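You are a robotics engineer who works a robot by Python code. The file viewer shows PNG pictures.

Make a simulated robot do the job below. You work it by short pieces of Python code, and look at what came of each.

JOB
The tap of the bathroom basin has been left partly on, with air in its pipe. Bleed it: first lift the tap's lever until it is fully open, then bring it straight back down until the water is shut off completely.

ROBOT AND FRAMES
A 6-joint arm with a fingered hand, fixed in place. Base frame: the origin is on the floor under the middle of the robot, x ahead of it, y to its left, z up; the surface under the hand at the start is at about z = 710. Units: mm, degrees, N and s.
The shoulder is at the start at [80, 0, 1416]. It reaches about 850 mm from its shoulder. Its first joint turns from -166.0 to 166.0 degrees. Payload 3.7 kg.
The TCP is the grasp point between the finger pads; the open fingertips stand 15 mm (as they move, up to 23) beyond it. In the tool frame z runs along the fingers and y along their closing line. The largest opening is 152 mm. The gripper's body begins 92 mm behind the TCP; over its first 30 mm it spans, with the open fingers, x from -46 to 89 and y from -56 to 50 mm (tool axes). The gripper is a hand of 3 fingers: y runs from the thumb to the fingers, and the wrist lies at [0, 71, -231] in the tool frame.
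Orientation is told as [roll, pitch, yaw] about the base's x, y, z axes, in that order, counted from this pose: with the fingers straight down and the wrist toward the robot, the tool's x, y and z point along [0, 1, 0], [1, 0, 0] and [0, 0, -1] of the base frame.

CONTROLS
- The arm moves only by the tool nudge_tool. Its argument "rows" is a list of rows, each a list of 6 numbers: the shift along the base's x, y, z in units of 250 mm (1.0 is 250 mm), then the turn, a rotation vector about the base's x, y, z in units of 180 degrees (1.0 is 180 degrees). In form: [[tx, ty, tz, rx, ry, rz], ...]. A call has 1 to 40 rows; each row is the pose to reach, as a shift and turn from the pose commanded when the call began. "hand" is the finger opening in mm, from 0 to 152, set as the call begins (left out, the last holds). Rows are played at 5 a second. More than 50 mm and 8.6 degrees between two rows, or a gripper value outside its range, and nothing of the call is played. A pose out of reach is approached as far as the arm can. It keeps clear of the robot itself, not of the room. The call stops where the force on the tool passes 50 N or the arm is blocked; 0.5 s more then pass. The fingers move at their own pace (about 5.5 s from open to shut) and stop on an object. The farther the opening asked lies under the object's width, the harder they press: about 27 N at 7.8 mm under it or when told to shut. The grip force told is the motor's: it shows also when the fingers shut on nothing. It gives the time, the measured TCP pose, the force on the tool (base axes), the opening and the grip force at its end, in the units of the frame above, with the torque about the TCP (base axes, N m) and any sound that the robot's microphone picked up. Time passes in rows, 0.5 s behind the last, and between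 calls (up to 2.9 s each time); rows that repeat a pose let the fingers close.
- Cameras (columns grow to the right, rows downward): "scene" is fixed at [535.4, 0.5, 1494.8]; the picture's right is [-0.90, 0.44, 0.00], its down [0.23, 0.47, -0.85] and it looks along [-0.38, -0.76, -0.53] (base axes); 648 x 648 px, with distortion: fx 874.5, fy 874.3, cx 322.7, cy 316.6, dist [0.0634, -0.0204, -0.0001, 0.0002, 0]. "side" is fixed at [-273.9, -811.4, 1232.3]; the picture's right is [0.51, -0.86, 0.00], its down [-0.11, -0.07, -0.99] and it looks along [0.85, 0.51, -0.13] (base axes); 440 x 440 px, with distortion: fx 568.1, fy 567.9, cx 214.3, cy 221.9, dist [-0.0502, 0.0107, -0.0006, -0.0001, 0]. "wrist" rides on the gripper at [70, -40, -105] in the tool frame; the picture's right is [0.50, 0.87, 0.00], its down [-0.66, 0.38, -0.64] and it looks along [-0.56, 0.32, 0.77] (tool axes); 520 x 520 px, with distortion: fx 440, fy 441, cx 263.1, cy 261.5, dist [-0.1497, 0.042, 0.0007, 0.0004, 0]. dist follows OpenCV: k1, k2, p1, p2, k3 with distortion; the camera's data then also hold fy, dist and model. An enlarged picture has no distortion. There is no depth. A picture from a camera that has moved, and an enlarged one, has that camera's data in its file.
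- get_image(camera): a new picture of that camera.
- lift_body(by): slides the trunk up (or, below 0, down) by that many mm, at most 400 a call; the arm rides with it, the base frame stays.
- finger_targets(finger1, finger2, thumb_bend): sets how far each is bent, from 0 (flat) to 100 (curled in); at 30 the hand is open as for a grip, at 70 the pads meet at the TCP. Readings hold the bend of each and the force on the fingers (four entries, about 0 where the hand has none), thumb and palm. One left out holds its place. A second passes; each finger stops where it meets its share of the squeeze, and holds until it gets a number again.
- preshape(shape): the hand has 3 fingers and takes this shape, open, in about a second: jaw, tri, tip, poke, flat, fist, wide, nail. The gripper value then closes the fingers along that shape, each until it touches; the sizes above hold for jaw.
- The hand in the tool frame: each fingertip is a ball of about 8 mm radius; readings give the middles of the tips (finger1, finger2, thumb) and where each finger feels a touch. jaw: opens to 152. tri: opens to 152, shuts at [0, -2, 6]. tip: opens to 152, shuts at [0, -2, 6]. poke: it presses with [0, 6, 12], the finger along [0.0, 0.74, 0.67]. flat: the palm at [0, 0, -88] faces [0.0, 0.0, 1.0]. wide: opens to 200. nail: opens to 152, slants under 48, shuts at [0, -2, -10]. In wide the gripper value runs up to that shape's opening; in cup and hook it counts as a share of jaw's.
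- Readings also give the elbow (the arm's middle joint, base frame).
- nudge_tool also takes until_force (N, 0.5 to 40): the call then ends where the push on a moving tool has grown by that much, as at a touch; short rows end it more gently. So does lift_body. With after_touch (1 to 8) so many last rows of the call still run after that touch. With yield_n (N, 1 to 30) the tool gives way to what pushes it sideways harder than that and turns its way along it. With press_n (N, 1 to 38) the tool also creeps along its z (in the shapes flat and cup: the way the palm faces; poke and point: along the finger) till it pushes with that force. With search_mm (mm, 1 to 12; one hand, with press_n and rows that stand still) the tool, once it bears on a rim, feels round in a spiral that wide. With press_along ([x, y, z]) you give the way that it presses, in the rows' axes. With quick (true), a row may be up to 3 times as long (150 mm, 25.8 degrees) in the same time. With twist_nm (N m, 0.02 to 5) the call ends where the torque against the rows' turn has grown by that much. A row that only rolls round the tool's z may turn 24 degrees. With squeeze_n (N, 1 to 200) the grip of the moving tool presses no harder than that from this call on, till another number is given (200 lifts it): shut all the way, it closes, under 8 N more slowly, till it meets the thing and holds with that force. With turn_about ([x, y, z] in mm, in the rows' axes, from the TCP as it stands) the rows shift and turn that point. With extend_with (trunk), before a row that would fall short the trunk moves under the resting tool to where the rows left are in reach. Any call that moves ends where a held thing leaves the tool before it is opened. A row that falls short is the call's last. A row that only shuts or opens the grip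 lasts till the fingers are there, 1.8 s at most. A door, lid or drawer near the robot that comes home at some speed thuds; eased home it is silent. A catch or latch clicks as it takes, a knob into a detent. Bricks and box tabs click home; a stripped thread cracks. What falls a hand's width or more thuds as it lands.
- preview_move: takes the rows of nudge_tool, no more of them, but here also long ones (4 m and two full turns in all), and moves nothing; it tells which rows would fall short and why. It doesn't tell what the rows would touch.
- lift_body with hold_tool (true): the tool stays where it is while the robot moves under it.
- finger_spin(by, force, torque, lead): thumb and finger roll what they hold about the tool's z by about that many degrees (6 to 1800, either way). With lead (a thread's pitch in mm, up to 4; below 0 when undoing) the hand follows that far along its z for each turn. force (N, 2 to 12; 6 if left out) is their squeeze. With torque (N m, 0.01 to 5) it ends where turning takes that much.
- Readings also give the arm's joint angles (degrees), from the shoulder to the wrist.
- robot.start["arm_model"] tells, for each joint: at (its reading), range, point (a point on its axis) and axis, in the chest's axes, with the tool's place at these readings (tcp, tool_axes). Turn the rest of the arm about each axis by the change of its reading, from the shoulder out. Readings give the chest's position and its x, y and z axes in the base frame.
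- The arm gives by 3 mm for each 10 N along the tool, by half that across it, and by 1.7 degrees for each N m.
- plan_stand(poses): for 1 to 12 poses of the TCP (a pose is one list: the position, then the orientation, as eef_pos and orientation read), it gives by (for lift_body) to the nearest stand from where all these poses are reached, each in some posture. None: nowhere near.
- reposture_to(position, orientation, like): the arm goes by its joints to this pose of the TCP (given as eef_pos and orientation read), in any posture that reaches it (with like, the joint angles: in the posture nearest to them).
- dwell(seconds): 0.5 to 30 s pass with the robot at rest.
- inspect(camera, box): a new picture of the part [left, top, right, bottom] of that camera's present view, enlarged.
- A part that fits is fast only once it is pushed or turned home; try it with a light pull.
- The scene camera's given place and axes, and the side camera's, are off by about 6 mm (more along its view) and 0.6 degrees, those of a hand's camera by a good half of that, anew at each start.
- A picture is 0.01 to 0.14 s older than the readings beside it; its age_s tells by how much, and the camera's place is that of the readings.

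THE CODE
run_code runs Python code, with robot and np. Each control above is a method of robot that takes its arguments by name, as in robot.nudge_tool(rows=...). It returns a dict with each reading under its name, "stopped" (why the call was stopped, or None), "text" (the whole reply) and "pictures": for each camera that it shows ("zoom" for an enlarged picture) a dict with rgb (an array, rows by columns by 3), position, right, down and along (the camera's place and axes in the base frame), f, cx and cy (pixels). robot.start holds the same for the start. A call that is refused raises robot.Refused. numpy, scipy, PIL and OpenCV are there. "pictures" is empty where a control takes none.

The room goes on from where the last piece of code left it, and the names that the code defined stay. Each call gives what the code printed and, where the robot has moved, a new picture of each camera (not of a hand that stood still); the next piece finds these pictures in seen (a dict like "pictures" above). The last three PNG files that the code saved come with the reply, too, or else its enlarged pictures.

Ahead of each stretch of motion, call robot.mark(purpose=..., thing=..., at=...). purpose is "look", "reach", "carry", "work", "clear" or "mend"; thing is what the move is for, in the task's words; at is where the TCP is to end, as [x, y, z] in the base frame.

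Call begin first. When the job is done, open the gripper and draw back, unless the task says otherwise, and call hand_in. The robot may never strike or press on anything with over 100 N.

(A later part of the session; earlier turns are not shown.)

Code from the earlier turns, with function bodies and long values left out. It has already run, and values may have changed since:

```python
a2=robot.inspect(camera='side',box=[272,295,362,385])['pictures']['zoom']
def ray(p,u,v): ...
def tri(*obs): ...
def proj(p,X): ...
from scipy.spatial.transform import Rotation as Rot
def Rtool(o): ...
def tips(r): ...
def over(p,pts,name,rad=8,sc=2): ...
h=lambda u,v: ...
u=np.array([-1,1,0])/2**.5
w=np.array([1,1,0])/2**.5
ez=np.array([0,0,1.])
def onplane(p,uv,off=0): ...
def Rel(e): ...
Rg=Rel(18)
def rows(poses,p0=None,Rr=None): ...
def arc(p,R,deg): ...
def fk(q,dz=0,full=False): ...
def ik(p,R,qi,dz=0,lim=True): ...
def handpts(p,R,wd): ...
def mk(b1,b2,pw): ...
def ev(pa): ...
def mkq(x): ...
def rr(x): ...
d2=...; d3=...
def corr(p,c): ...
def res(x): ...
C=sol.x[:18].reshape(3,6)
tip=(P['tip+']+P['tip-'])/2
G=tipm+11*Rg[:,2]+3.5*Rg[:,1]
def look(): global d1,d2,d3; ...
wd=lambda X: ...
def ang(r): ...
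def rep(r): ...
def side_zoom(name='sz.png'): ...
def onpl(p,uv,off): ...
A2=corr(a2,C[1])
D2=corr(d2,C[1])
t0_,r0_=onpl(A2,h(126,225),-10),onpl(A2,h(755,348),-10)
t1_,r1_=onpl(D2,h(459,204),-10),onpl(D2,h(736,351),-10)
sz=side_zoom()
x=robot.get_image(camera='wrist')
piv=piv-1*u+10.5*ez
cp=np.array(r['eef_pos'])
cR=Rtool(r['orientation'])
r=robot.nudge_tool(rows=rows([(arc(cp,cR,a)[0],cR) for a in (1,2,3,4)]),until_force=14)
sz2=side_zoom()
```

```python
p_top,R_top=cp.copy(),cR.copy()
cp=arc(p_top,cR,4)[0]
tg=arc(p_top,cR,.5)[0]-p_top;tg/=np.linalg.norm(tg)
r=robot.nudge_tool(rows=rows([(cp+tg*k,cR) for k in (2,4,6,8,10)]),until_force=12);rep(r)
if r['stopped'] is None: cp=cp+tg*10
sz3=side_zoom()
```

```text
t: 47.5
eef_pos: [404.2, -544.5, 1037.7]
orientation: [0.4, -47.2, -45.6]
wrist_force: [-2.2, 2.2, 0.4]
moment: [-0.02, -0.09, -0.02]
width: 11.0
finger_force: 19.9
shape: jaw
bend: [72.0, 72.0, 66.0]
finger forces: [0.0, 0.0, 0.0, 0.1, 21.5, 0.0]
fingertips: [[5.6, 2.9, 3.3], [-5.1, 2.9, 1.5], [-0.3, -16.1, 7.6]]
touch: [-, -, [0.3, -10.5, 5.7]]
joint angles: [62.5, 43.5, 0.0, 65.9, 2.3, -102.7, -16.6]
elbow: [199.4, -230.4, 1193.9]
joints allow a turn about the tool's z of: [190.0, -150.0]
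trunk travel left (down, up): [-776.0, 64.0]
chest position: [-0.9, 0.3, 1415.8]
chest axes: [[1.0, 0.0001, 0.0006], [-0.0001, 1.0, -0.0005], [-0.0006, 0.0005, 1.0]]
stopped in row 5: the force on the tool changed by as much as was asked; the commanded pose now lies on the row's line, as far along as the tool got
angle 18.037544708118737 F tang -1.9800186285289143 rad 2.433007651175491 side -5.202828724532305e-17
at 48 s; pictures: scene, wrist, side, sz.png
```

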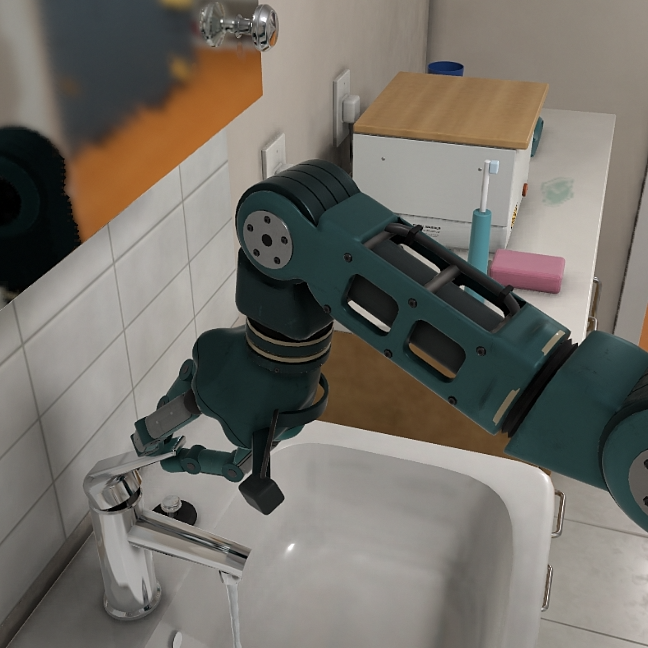

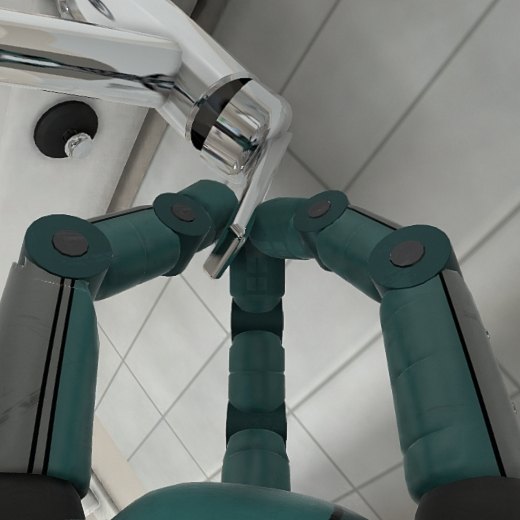

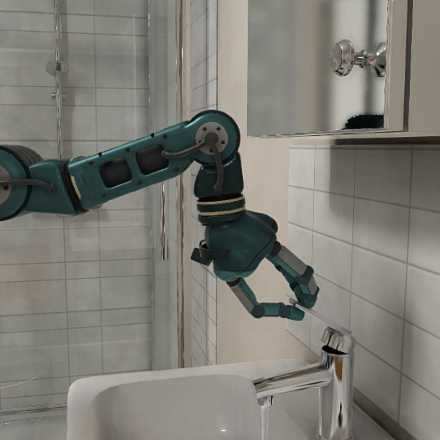

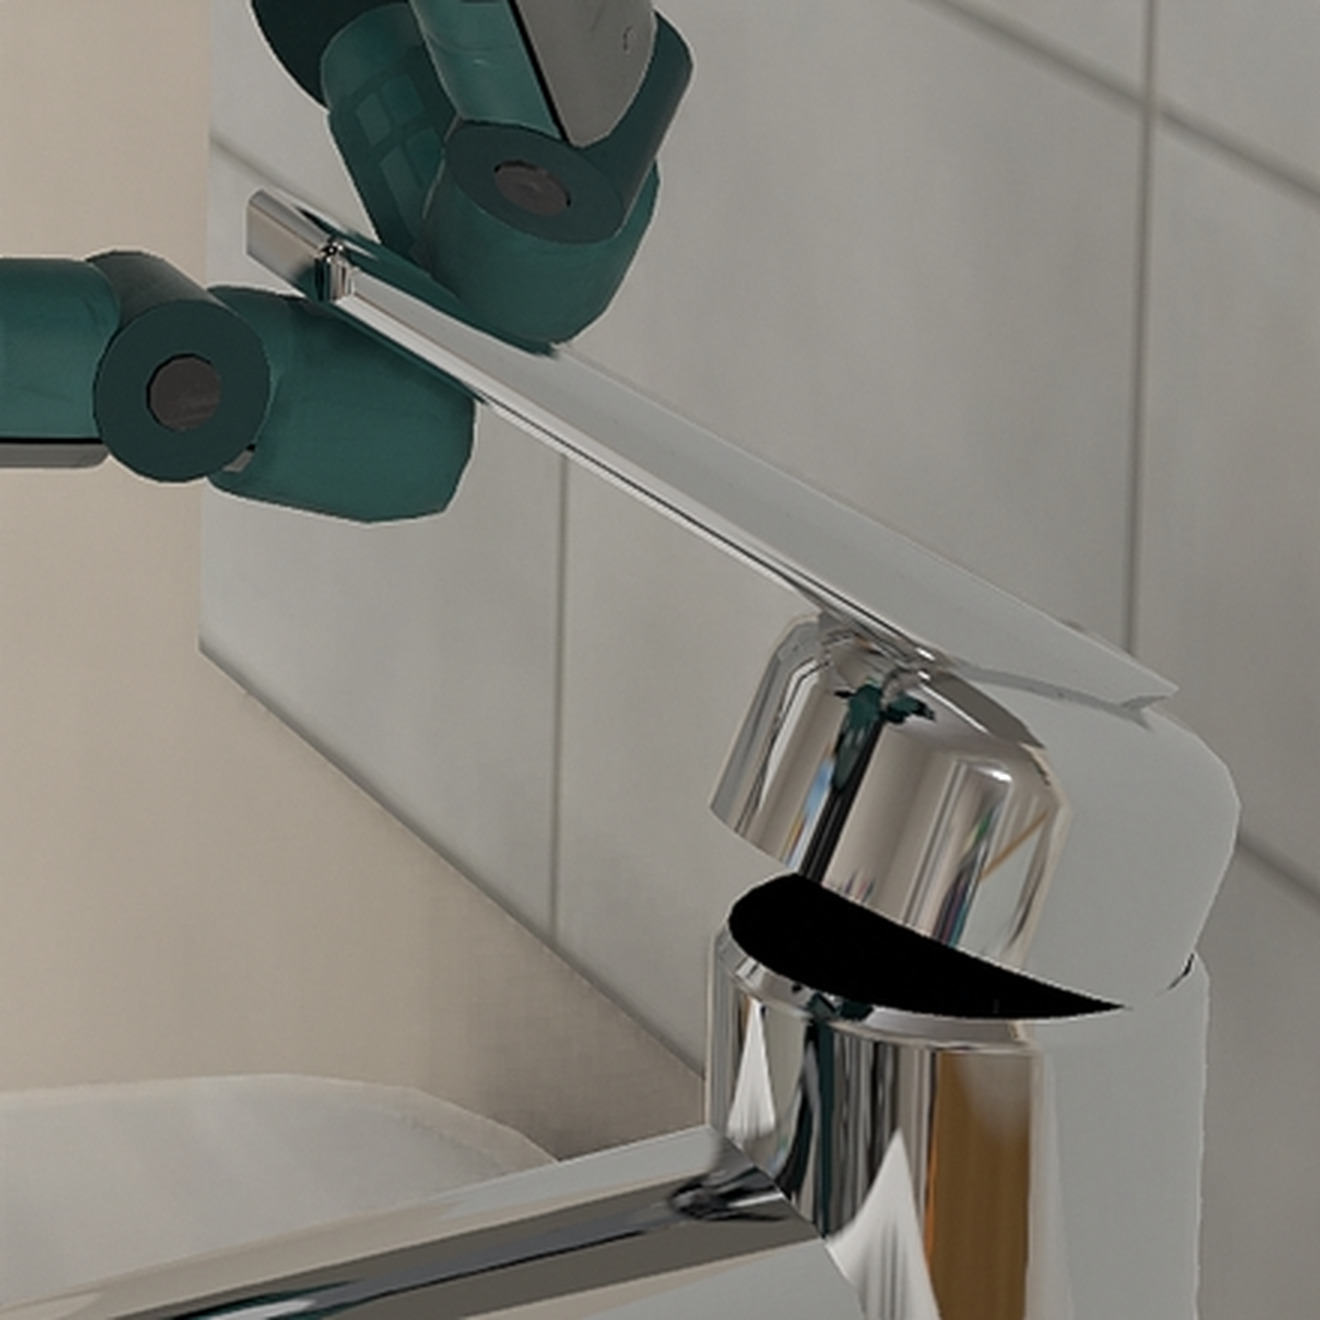

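```python
cp=np.array(r['eef_pos']);cR=Rtool(r['orientation'])
robot.mark(purpose='work',thing="the tap's lever",at=[float(x) for x in arc(cp,cR,-24)[0]])
r=robot.nudge_tool(rows=rows([arc(cp,cR,-a) for a in list(np.arange(2.5,21,2.5))+list(np.arange(21.5,34,1.5))]),until_force=15);rep(r)
look();sz4=side_zoom()
```

```text
t: 51.9
eef_pos: [390.7, -530.0, 1010.6]
orientation: [-2.7, -82.4, -42.5]
wrist_force: [-1.4, 3.8, 4.0]
moment: [0.1, 0.06, 0.0]
width: 11.0
finger_force: 19.6
shape: jaw
bend: [71.0, 72.0, 66.0]
finger forces: [23.5, 21.6, 0.0, 0.0, 22.4, 0.1]
fingertips: [[5.9, 3.7, 3.0], [-6.1, 3.2, 2.9], [0.1, -14.3, 4.9]]
touch: [[2.4, -0.4, 3.9], [-3.9, -0.1, 2.4], [0.0, -9.5, 5.8]]
joint angles: [67.5, 18.8, 0.0, 80.0, 17.2, -59.8, -26.1]
elbow: [132.5, -133.8, 1103.1]
joints allow a turn about the tool's z of: [180.0, -130.0]
trunk travel left (down, up): [-776.0, 64.0]
chest position: [0.0, 1.7, 1414.6]
chest axes: [[1.0, -0.0001, 0.0008], [0.0001, 1.0, -0.0012], [-0.0008, 0.0012, 1.0]]
stopped in row 17: the force on the tool changed by as much as was asked; the commanded pose now lies on the row's line, as far along as the tool got
angle -6.746682439980225 F tang 2.3586086460548445 rad 4.894585299568835 side 1.6970562748477138
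at 52 s; pictures: scene, wrist, side, d1.png, d2.png, sz.png
```

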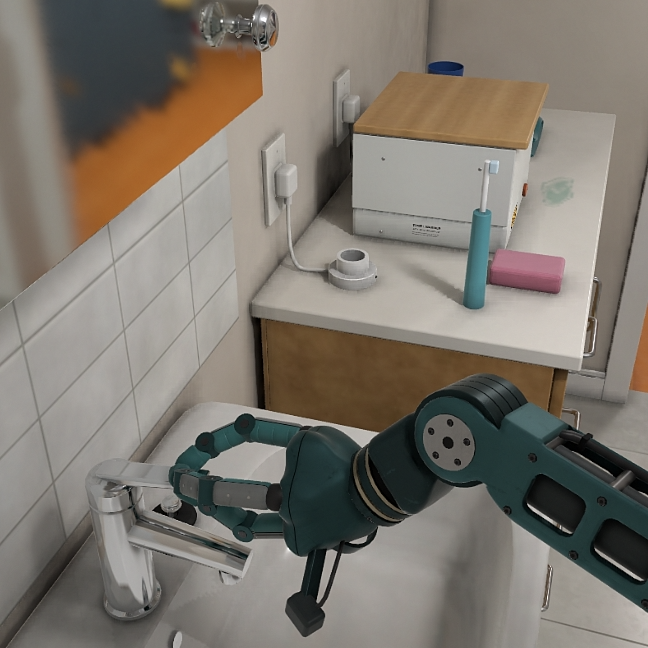

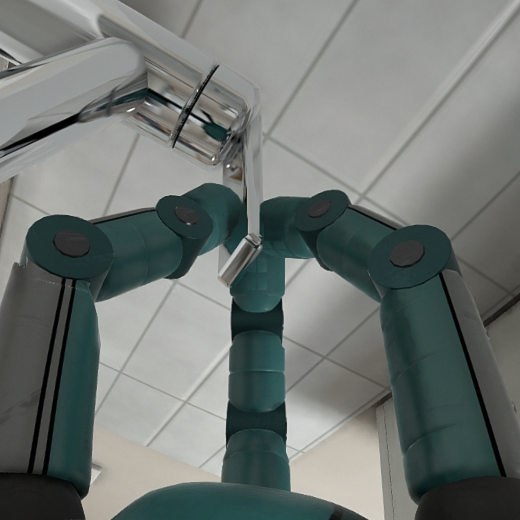

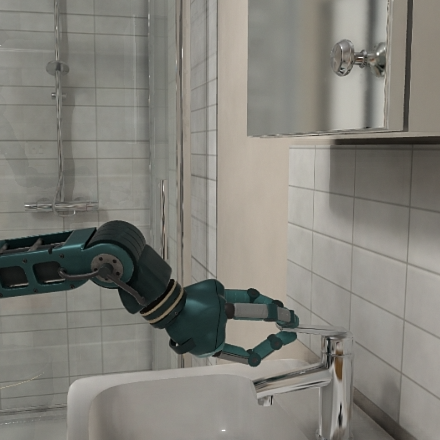

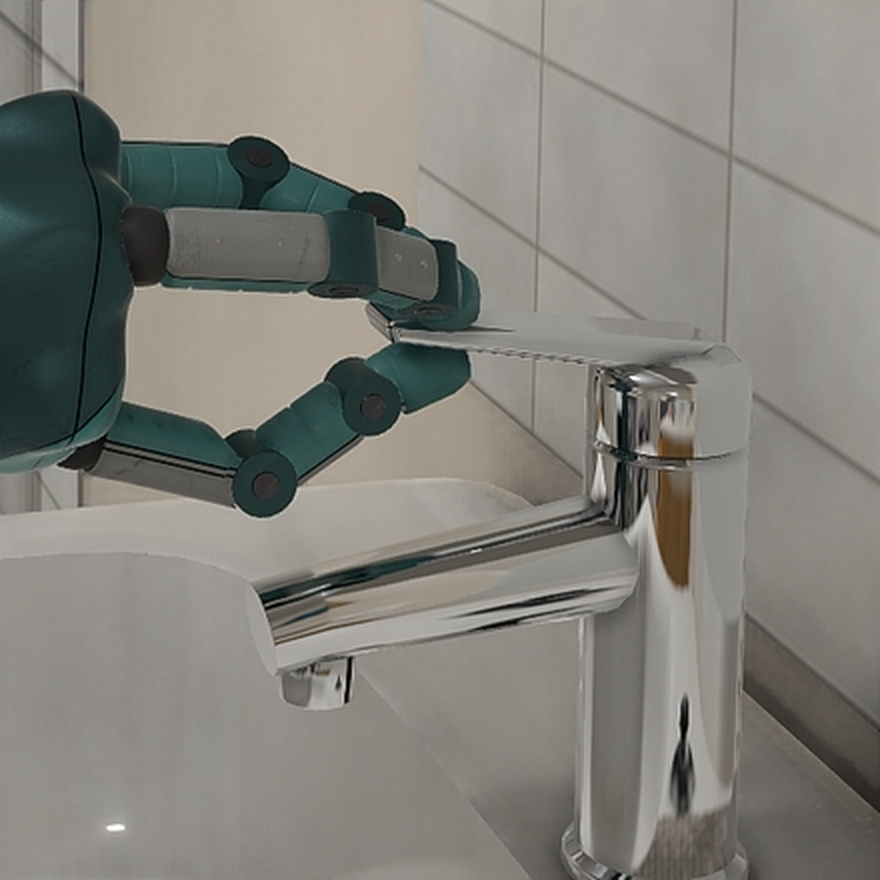

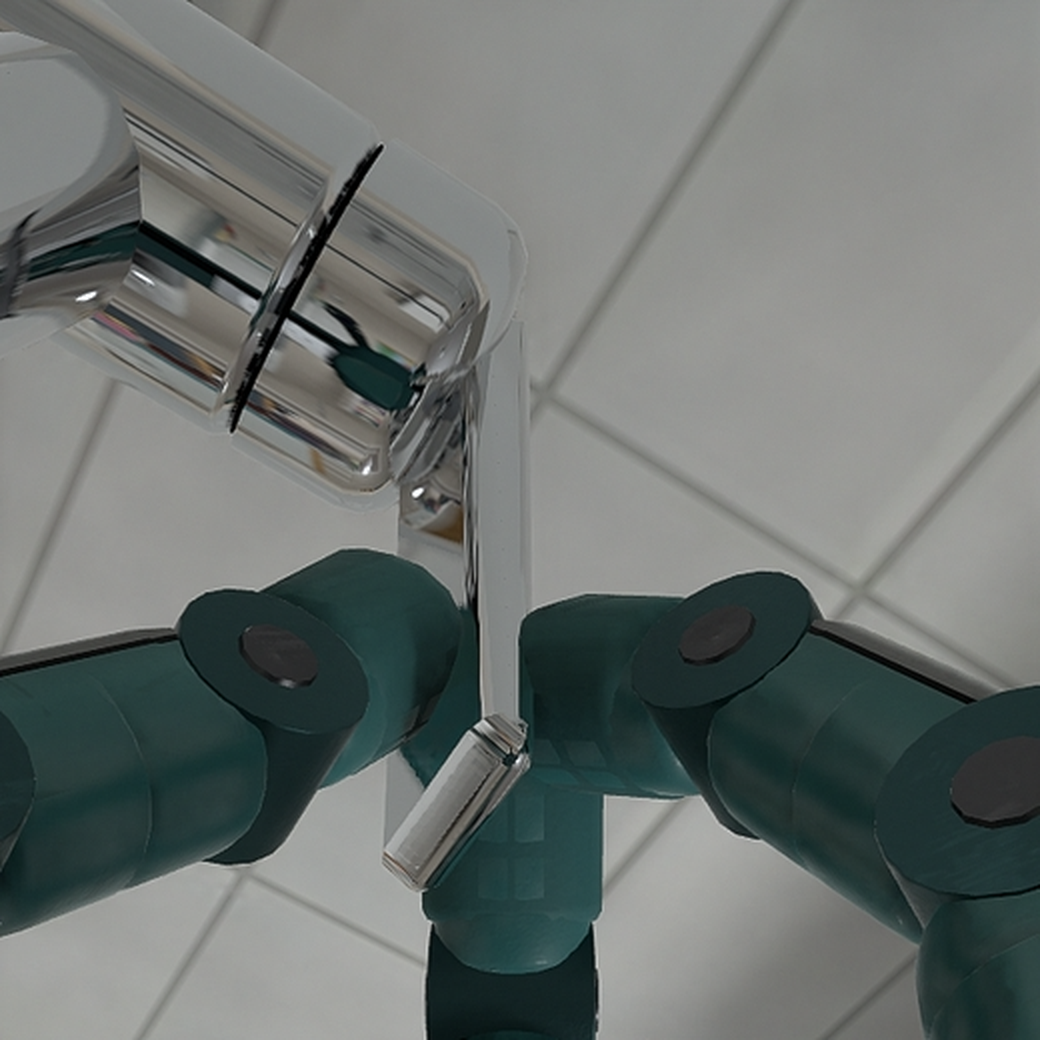

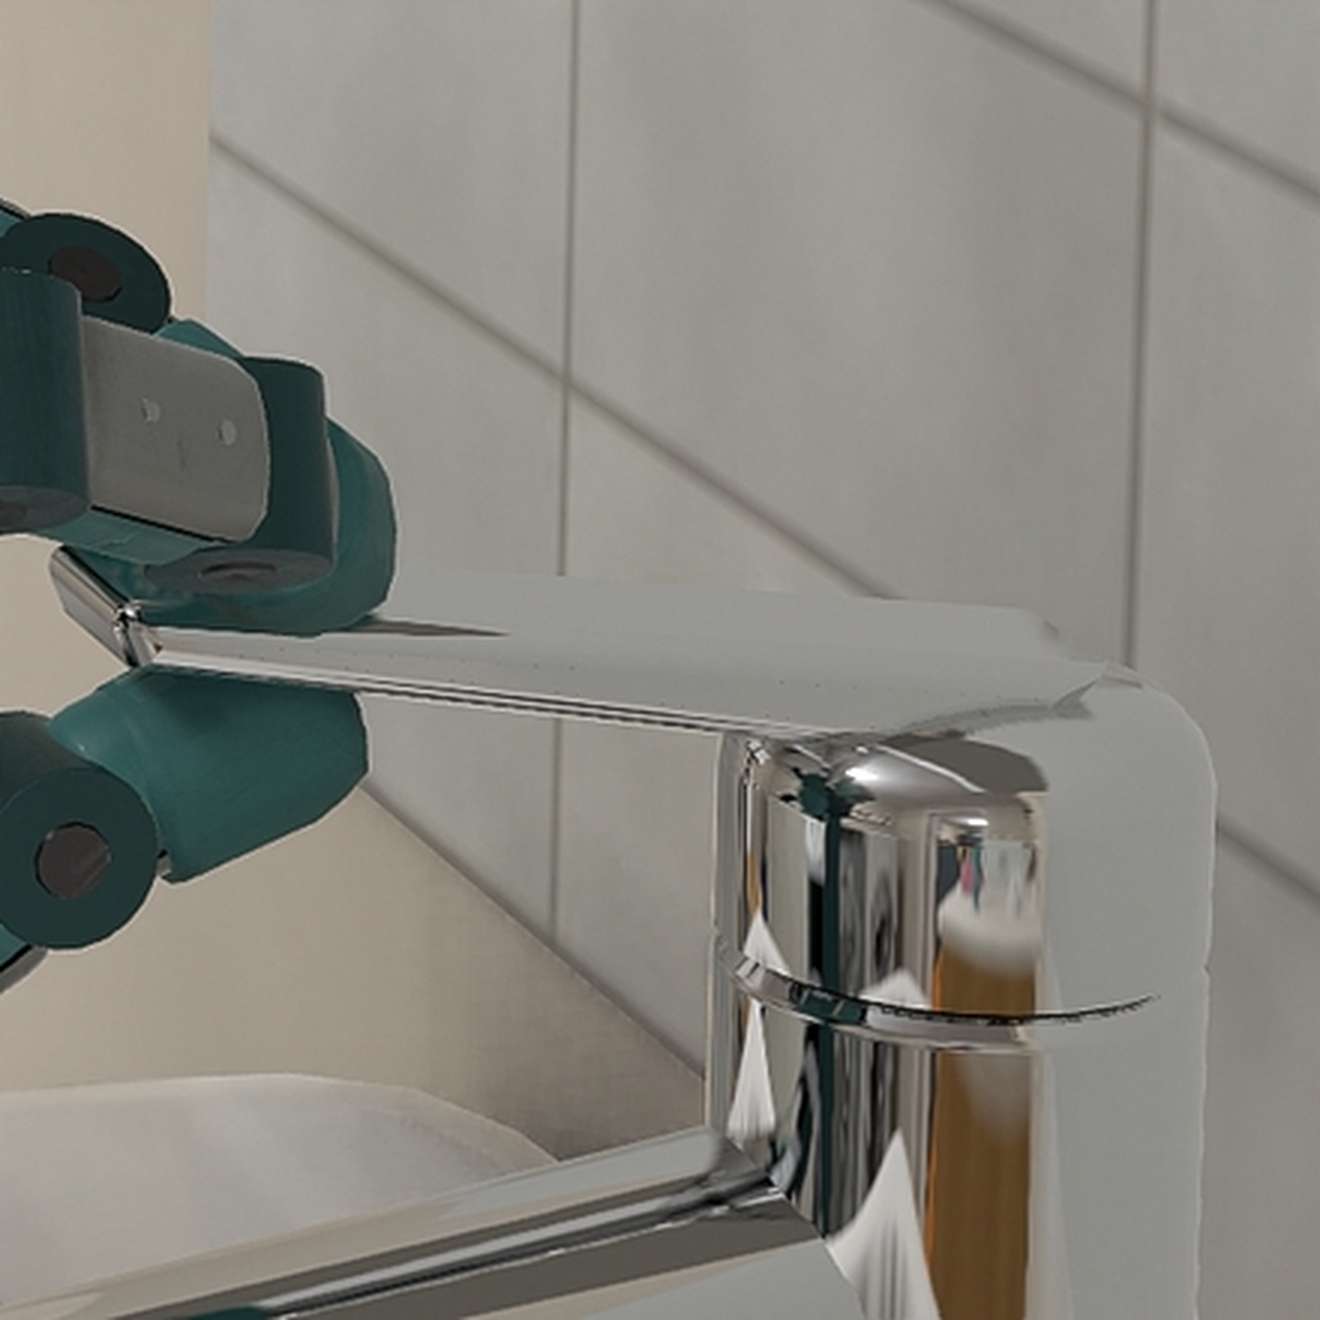

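```python
cp=np.array(r['eef_pos']);cR=Rtool(r['orientation'])
back=[(cp+u*a+ez*b,Rot.from_rotvec(np.radians(c)*np.cross(u,ez)).as_matrix()@cR) for a,b,c in((8,1.5,0),(22,4,.5),(40,9,1.5),(60,18,3),(80,32,5),(96,48,7),(108,63,9),(114,72,10))]
pv=robot.preview_move(rows=rows(back))['text'];print(pv)
if pv.startswith('every row'):
    robot.mark(purpose='clear',thing="the tap's lever",at=[float(x) for x in back[-1][0]])
    r=robot.nudge_tool(rows=[[0]*6],hand=28);print(r['text'])
    if r['width']>24:
        r=robot.nudge_tool(rows=rows(back),hand=80);print(r['text'])
    x=robot.inspect(camera='scene',box=[60,388,320,648])['pictures']['zoom'];over(x,[],'f0.png')
    x=robot.inspect(camera='side',box=[230,300,370,440])['pictures']['zoom'];over(x,[],'f1.png')
    sz5=side_zoom()
```

```text
every row is in reach
fingertips at the last pose, as now bent (base frame): [[317.0, -450.0, 1082.0], [309.0, -459.0, 1082.0], [311.0, -453.0, 1064.0]]
t: 54.0
eef_pos: [390.8, -530.3, 1010.4]
orientation: [-2.7, -82.4, -42.5]
wrist_force: [0.4, 0.5, -0.1]
mean force: [-0.32, 0.37, 0.16]
moment: [-0.02, 0.01, 0.0]
width: 30.2
finger_force: 0.1
shape: jaw
bend: [63.0, 63.0, 62.0]
finger forces: [0.0, 0.0, 0.0, 0.1, 0.0, 0.1]
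fingertips: [[19.3, 10.8, 5.9], [-18.7, 11.1, 5.4], [0.3, -23.7, 5.8]]
joint angles: [67.5, 18.6, 0.0, 80.5, 17.2, -59.9, -26.1]
elbow: [135.7, -130.5, 1102.0]
joints allow a turn about the tool's z of: [180.0, -130.0]
trunk travel left (down, up): [-776.0, 64.0]
chest position: [-0.4, 0.3, 1414.9]
chest axes: [[1.0, 0.0, 0.0], [0.0, 1.0, 0.0001], [0.0, -0.0001, 1.0]]
t: 56.0
eef_pos: [308.4, -452.4, 1077.6]
orientation: [-1.0, -72.0, -44.0]
wrist_force: [-0.6, 0.6, 0.8]
moment: [-0.01, 0.01, 0.0]
width: 79.3
finger_force: 0.0
shape: jaw
bend: [49.0, 49.0, 49.0]
finger forces: [0.1, 0.0, 0.0, 0.0, 0.2, 0.0]
fingertips: [[41.0, 24.7, 5.6], [-41.5, 23.8, 5.5], [-0.1, -47.9, 6.1]]
joint angles: [74.1, 10.2, 0.0, 116.9, 15.0, -98.1, -23.4]
elbow: [107.4, -92.2, 1086.0]
joints allow a turn about the tool's z of: [210.0, -130.0]
trunk travel left (down, up): [-776.0, 64.0]
chest position: [-0.6, 0.2, 1414.9]
chest axes: [[1.0, 0.0, 0.0001], [0.0, 1.0, 0.0002], [-0.0001, -0.0002, 1.0]]
at 56 s; pictures: scene, wrist, side, f0.png, f1.png, sz.png
```

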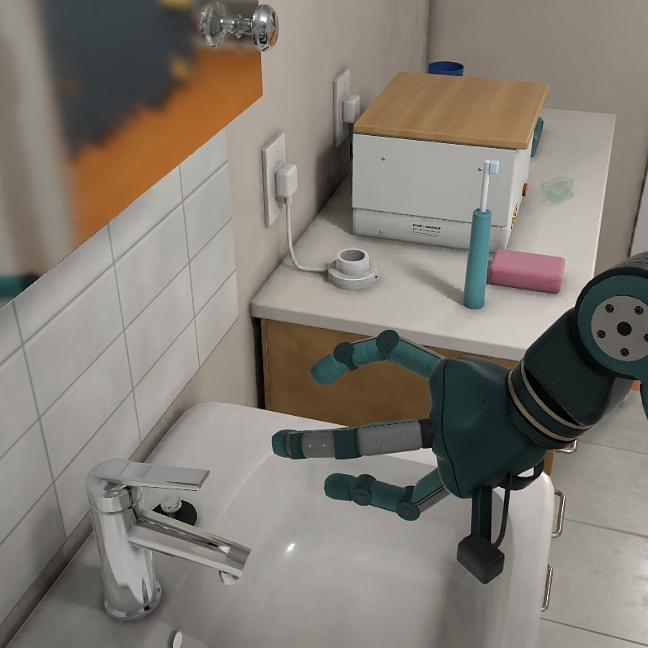

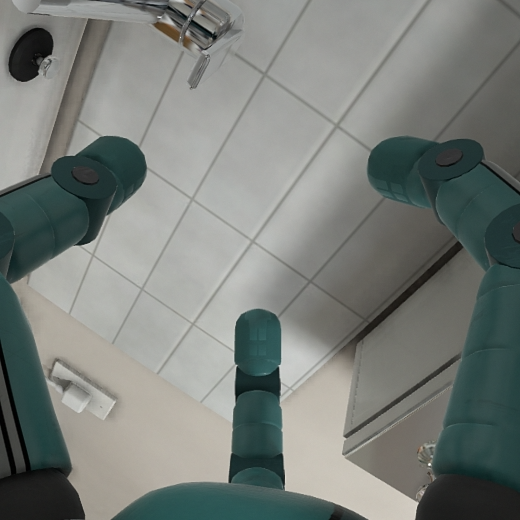

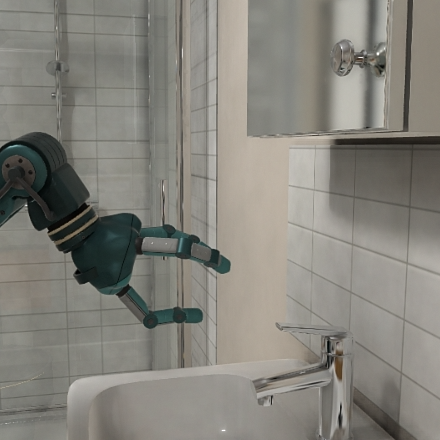

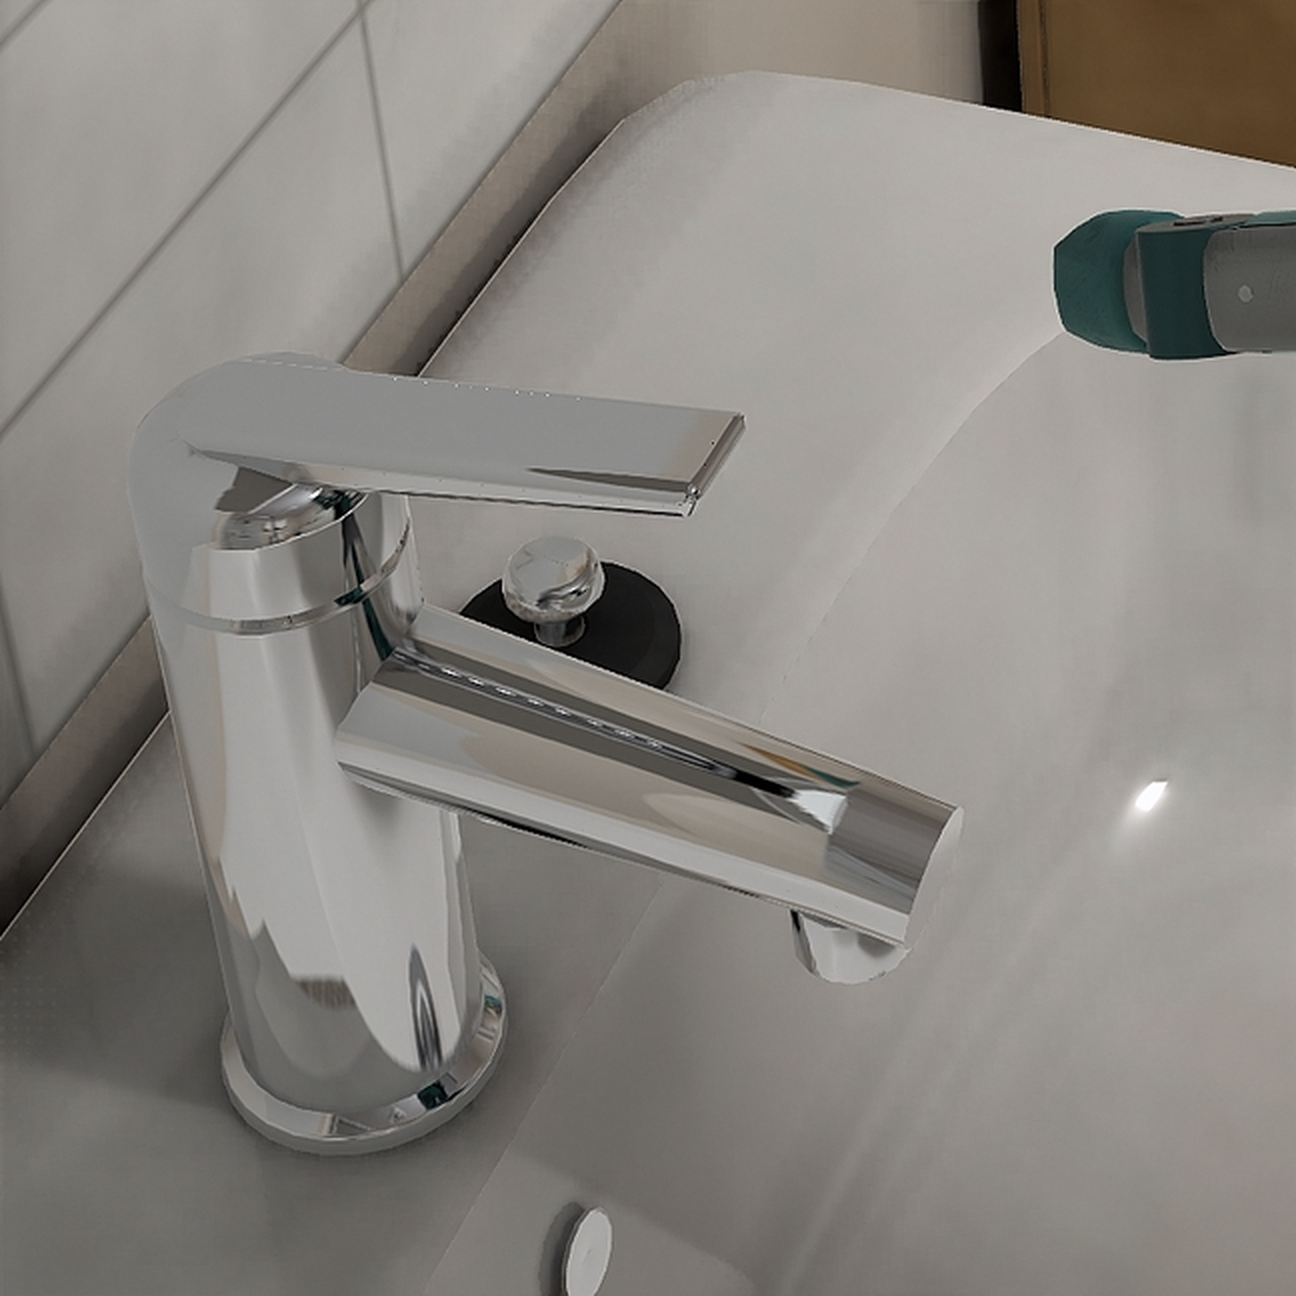

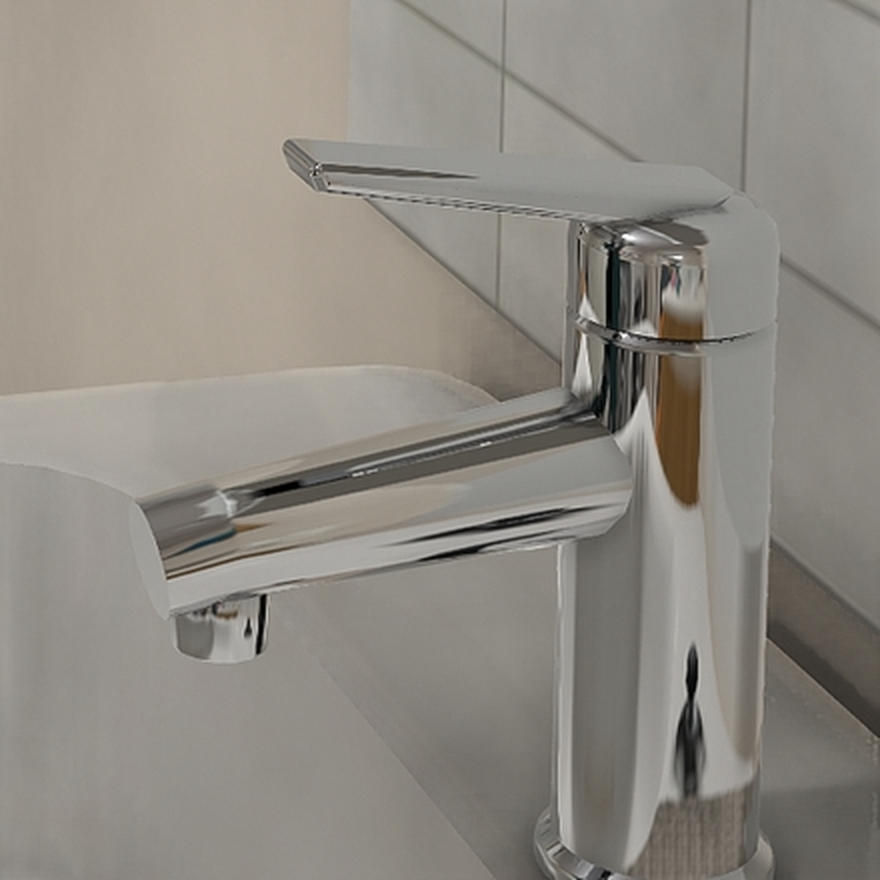

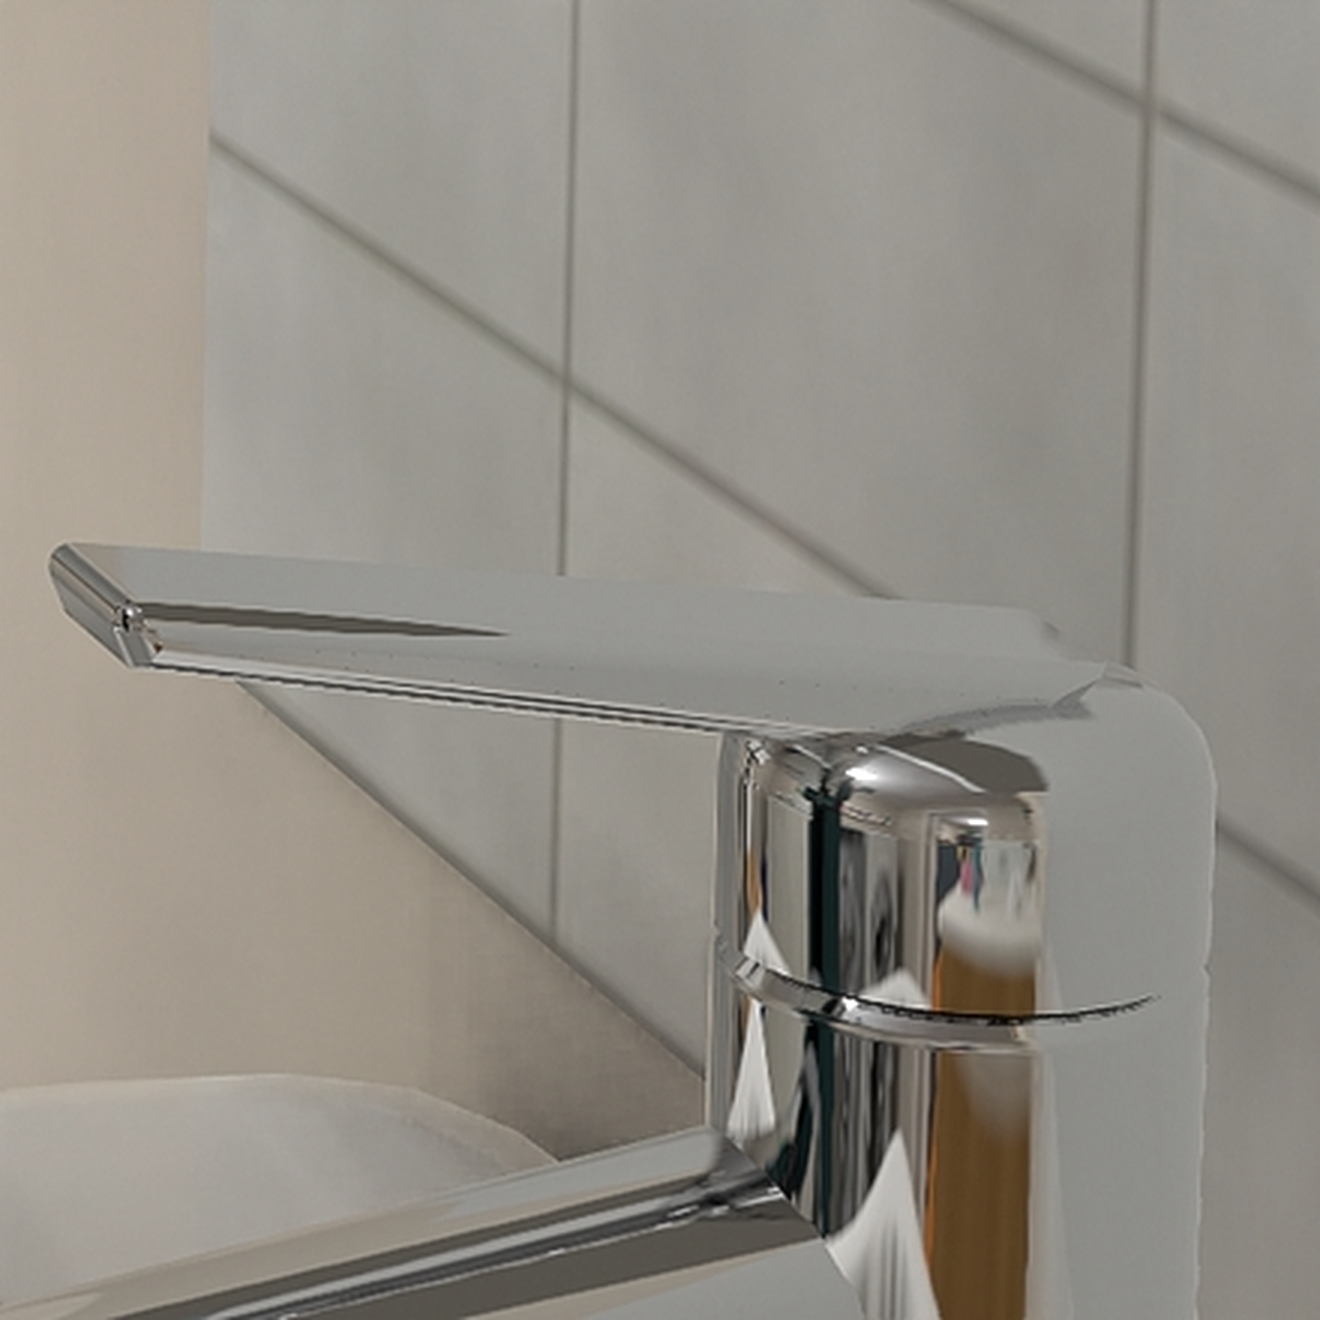

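Request:
hand_in()

```text
Handed in.
```

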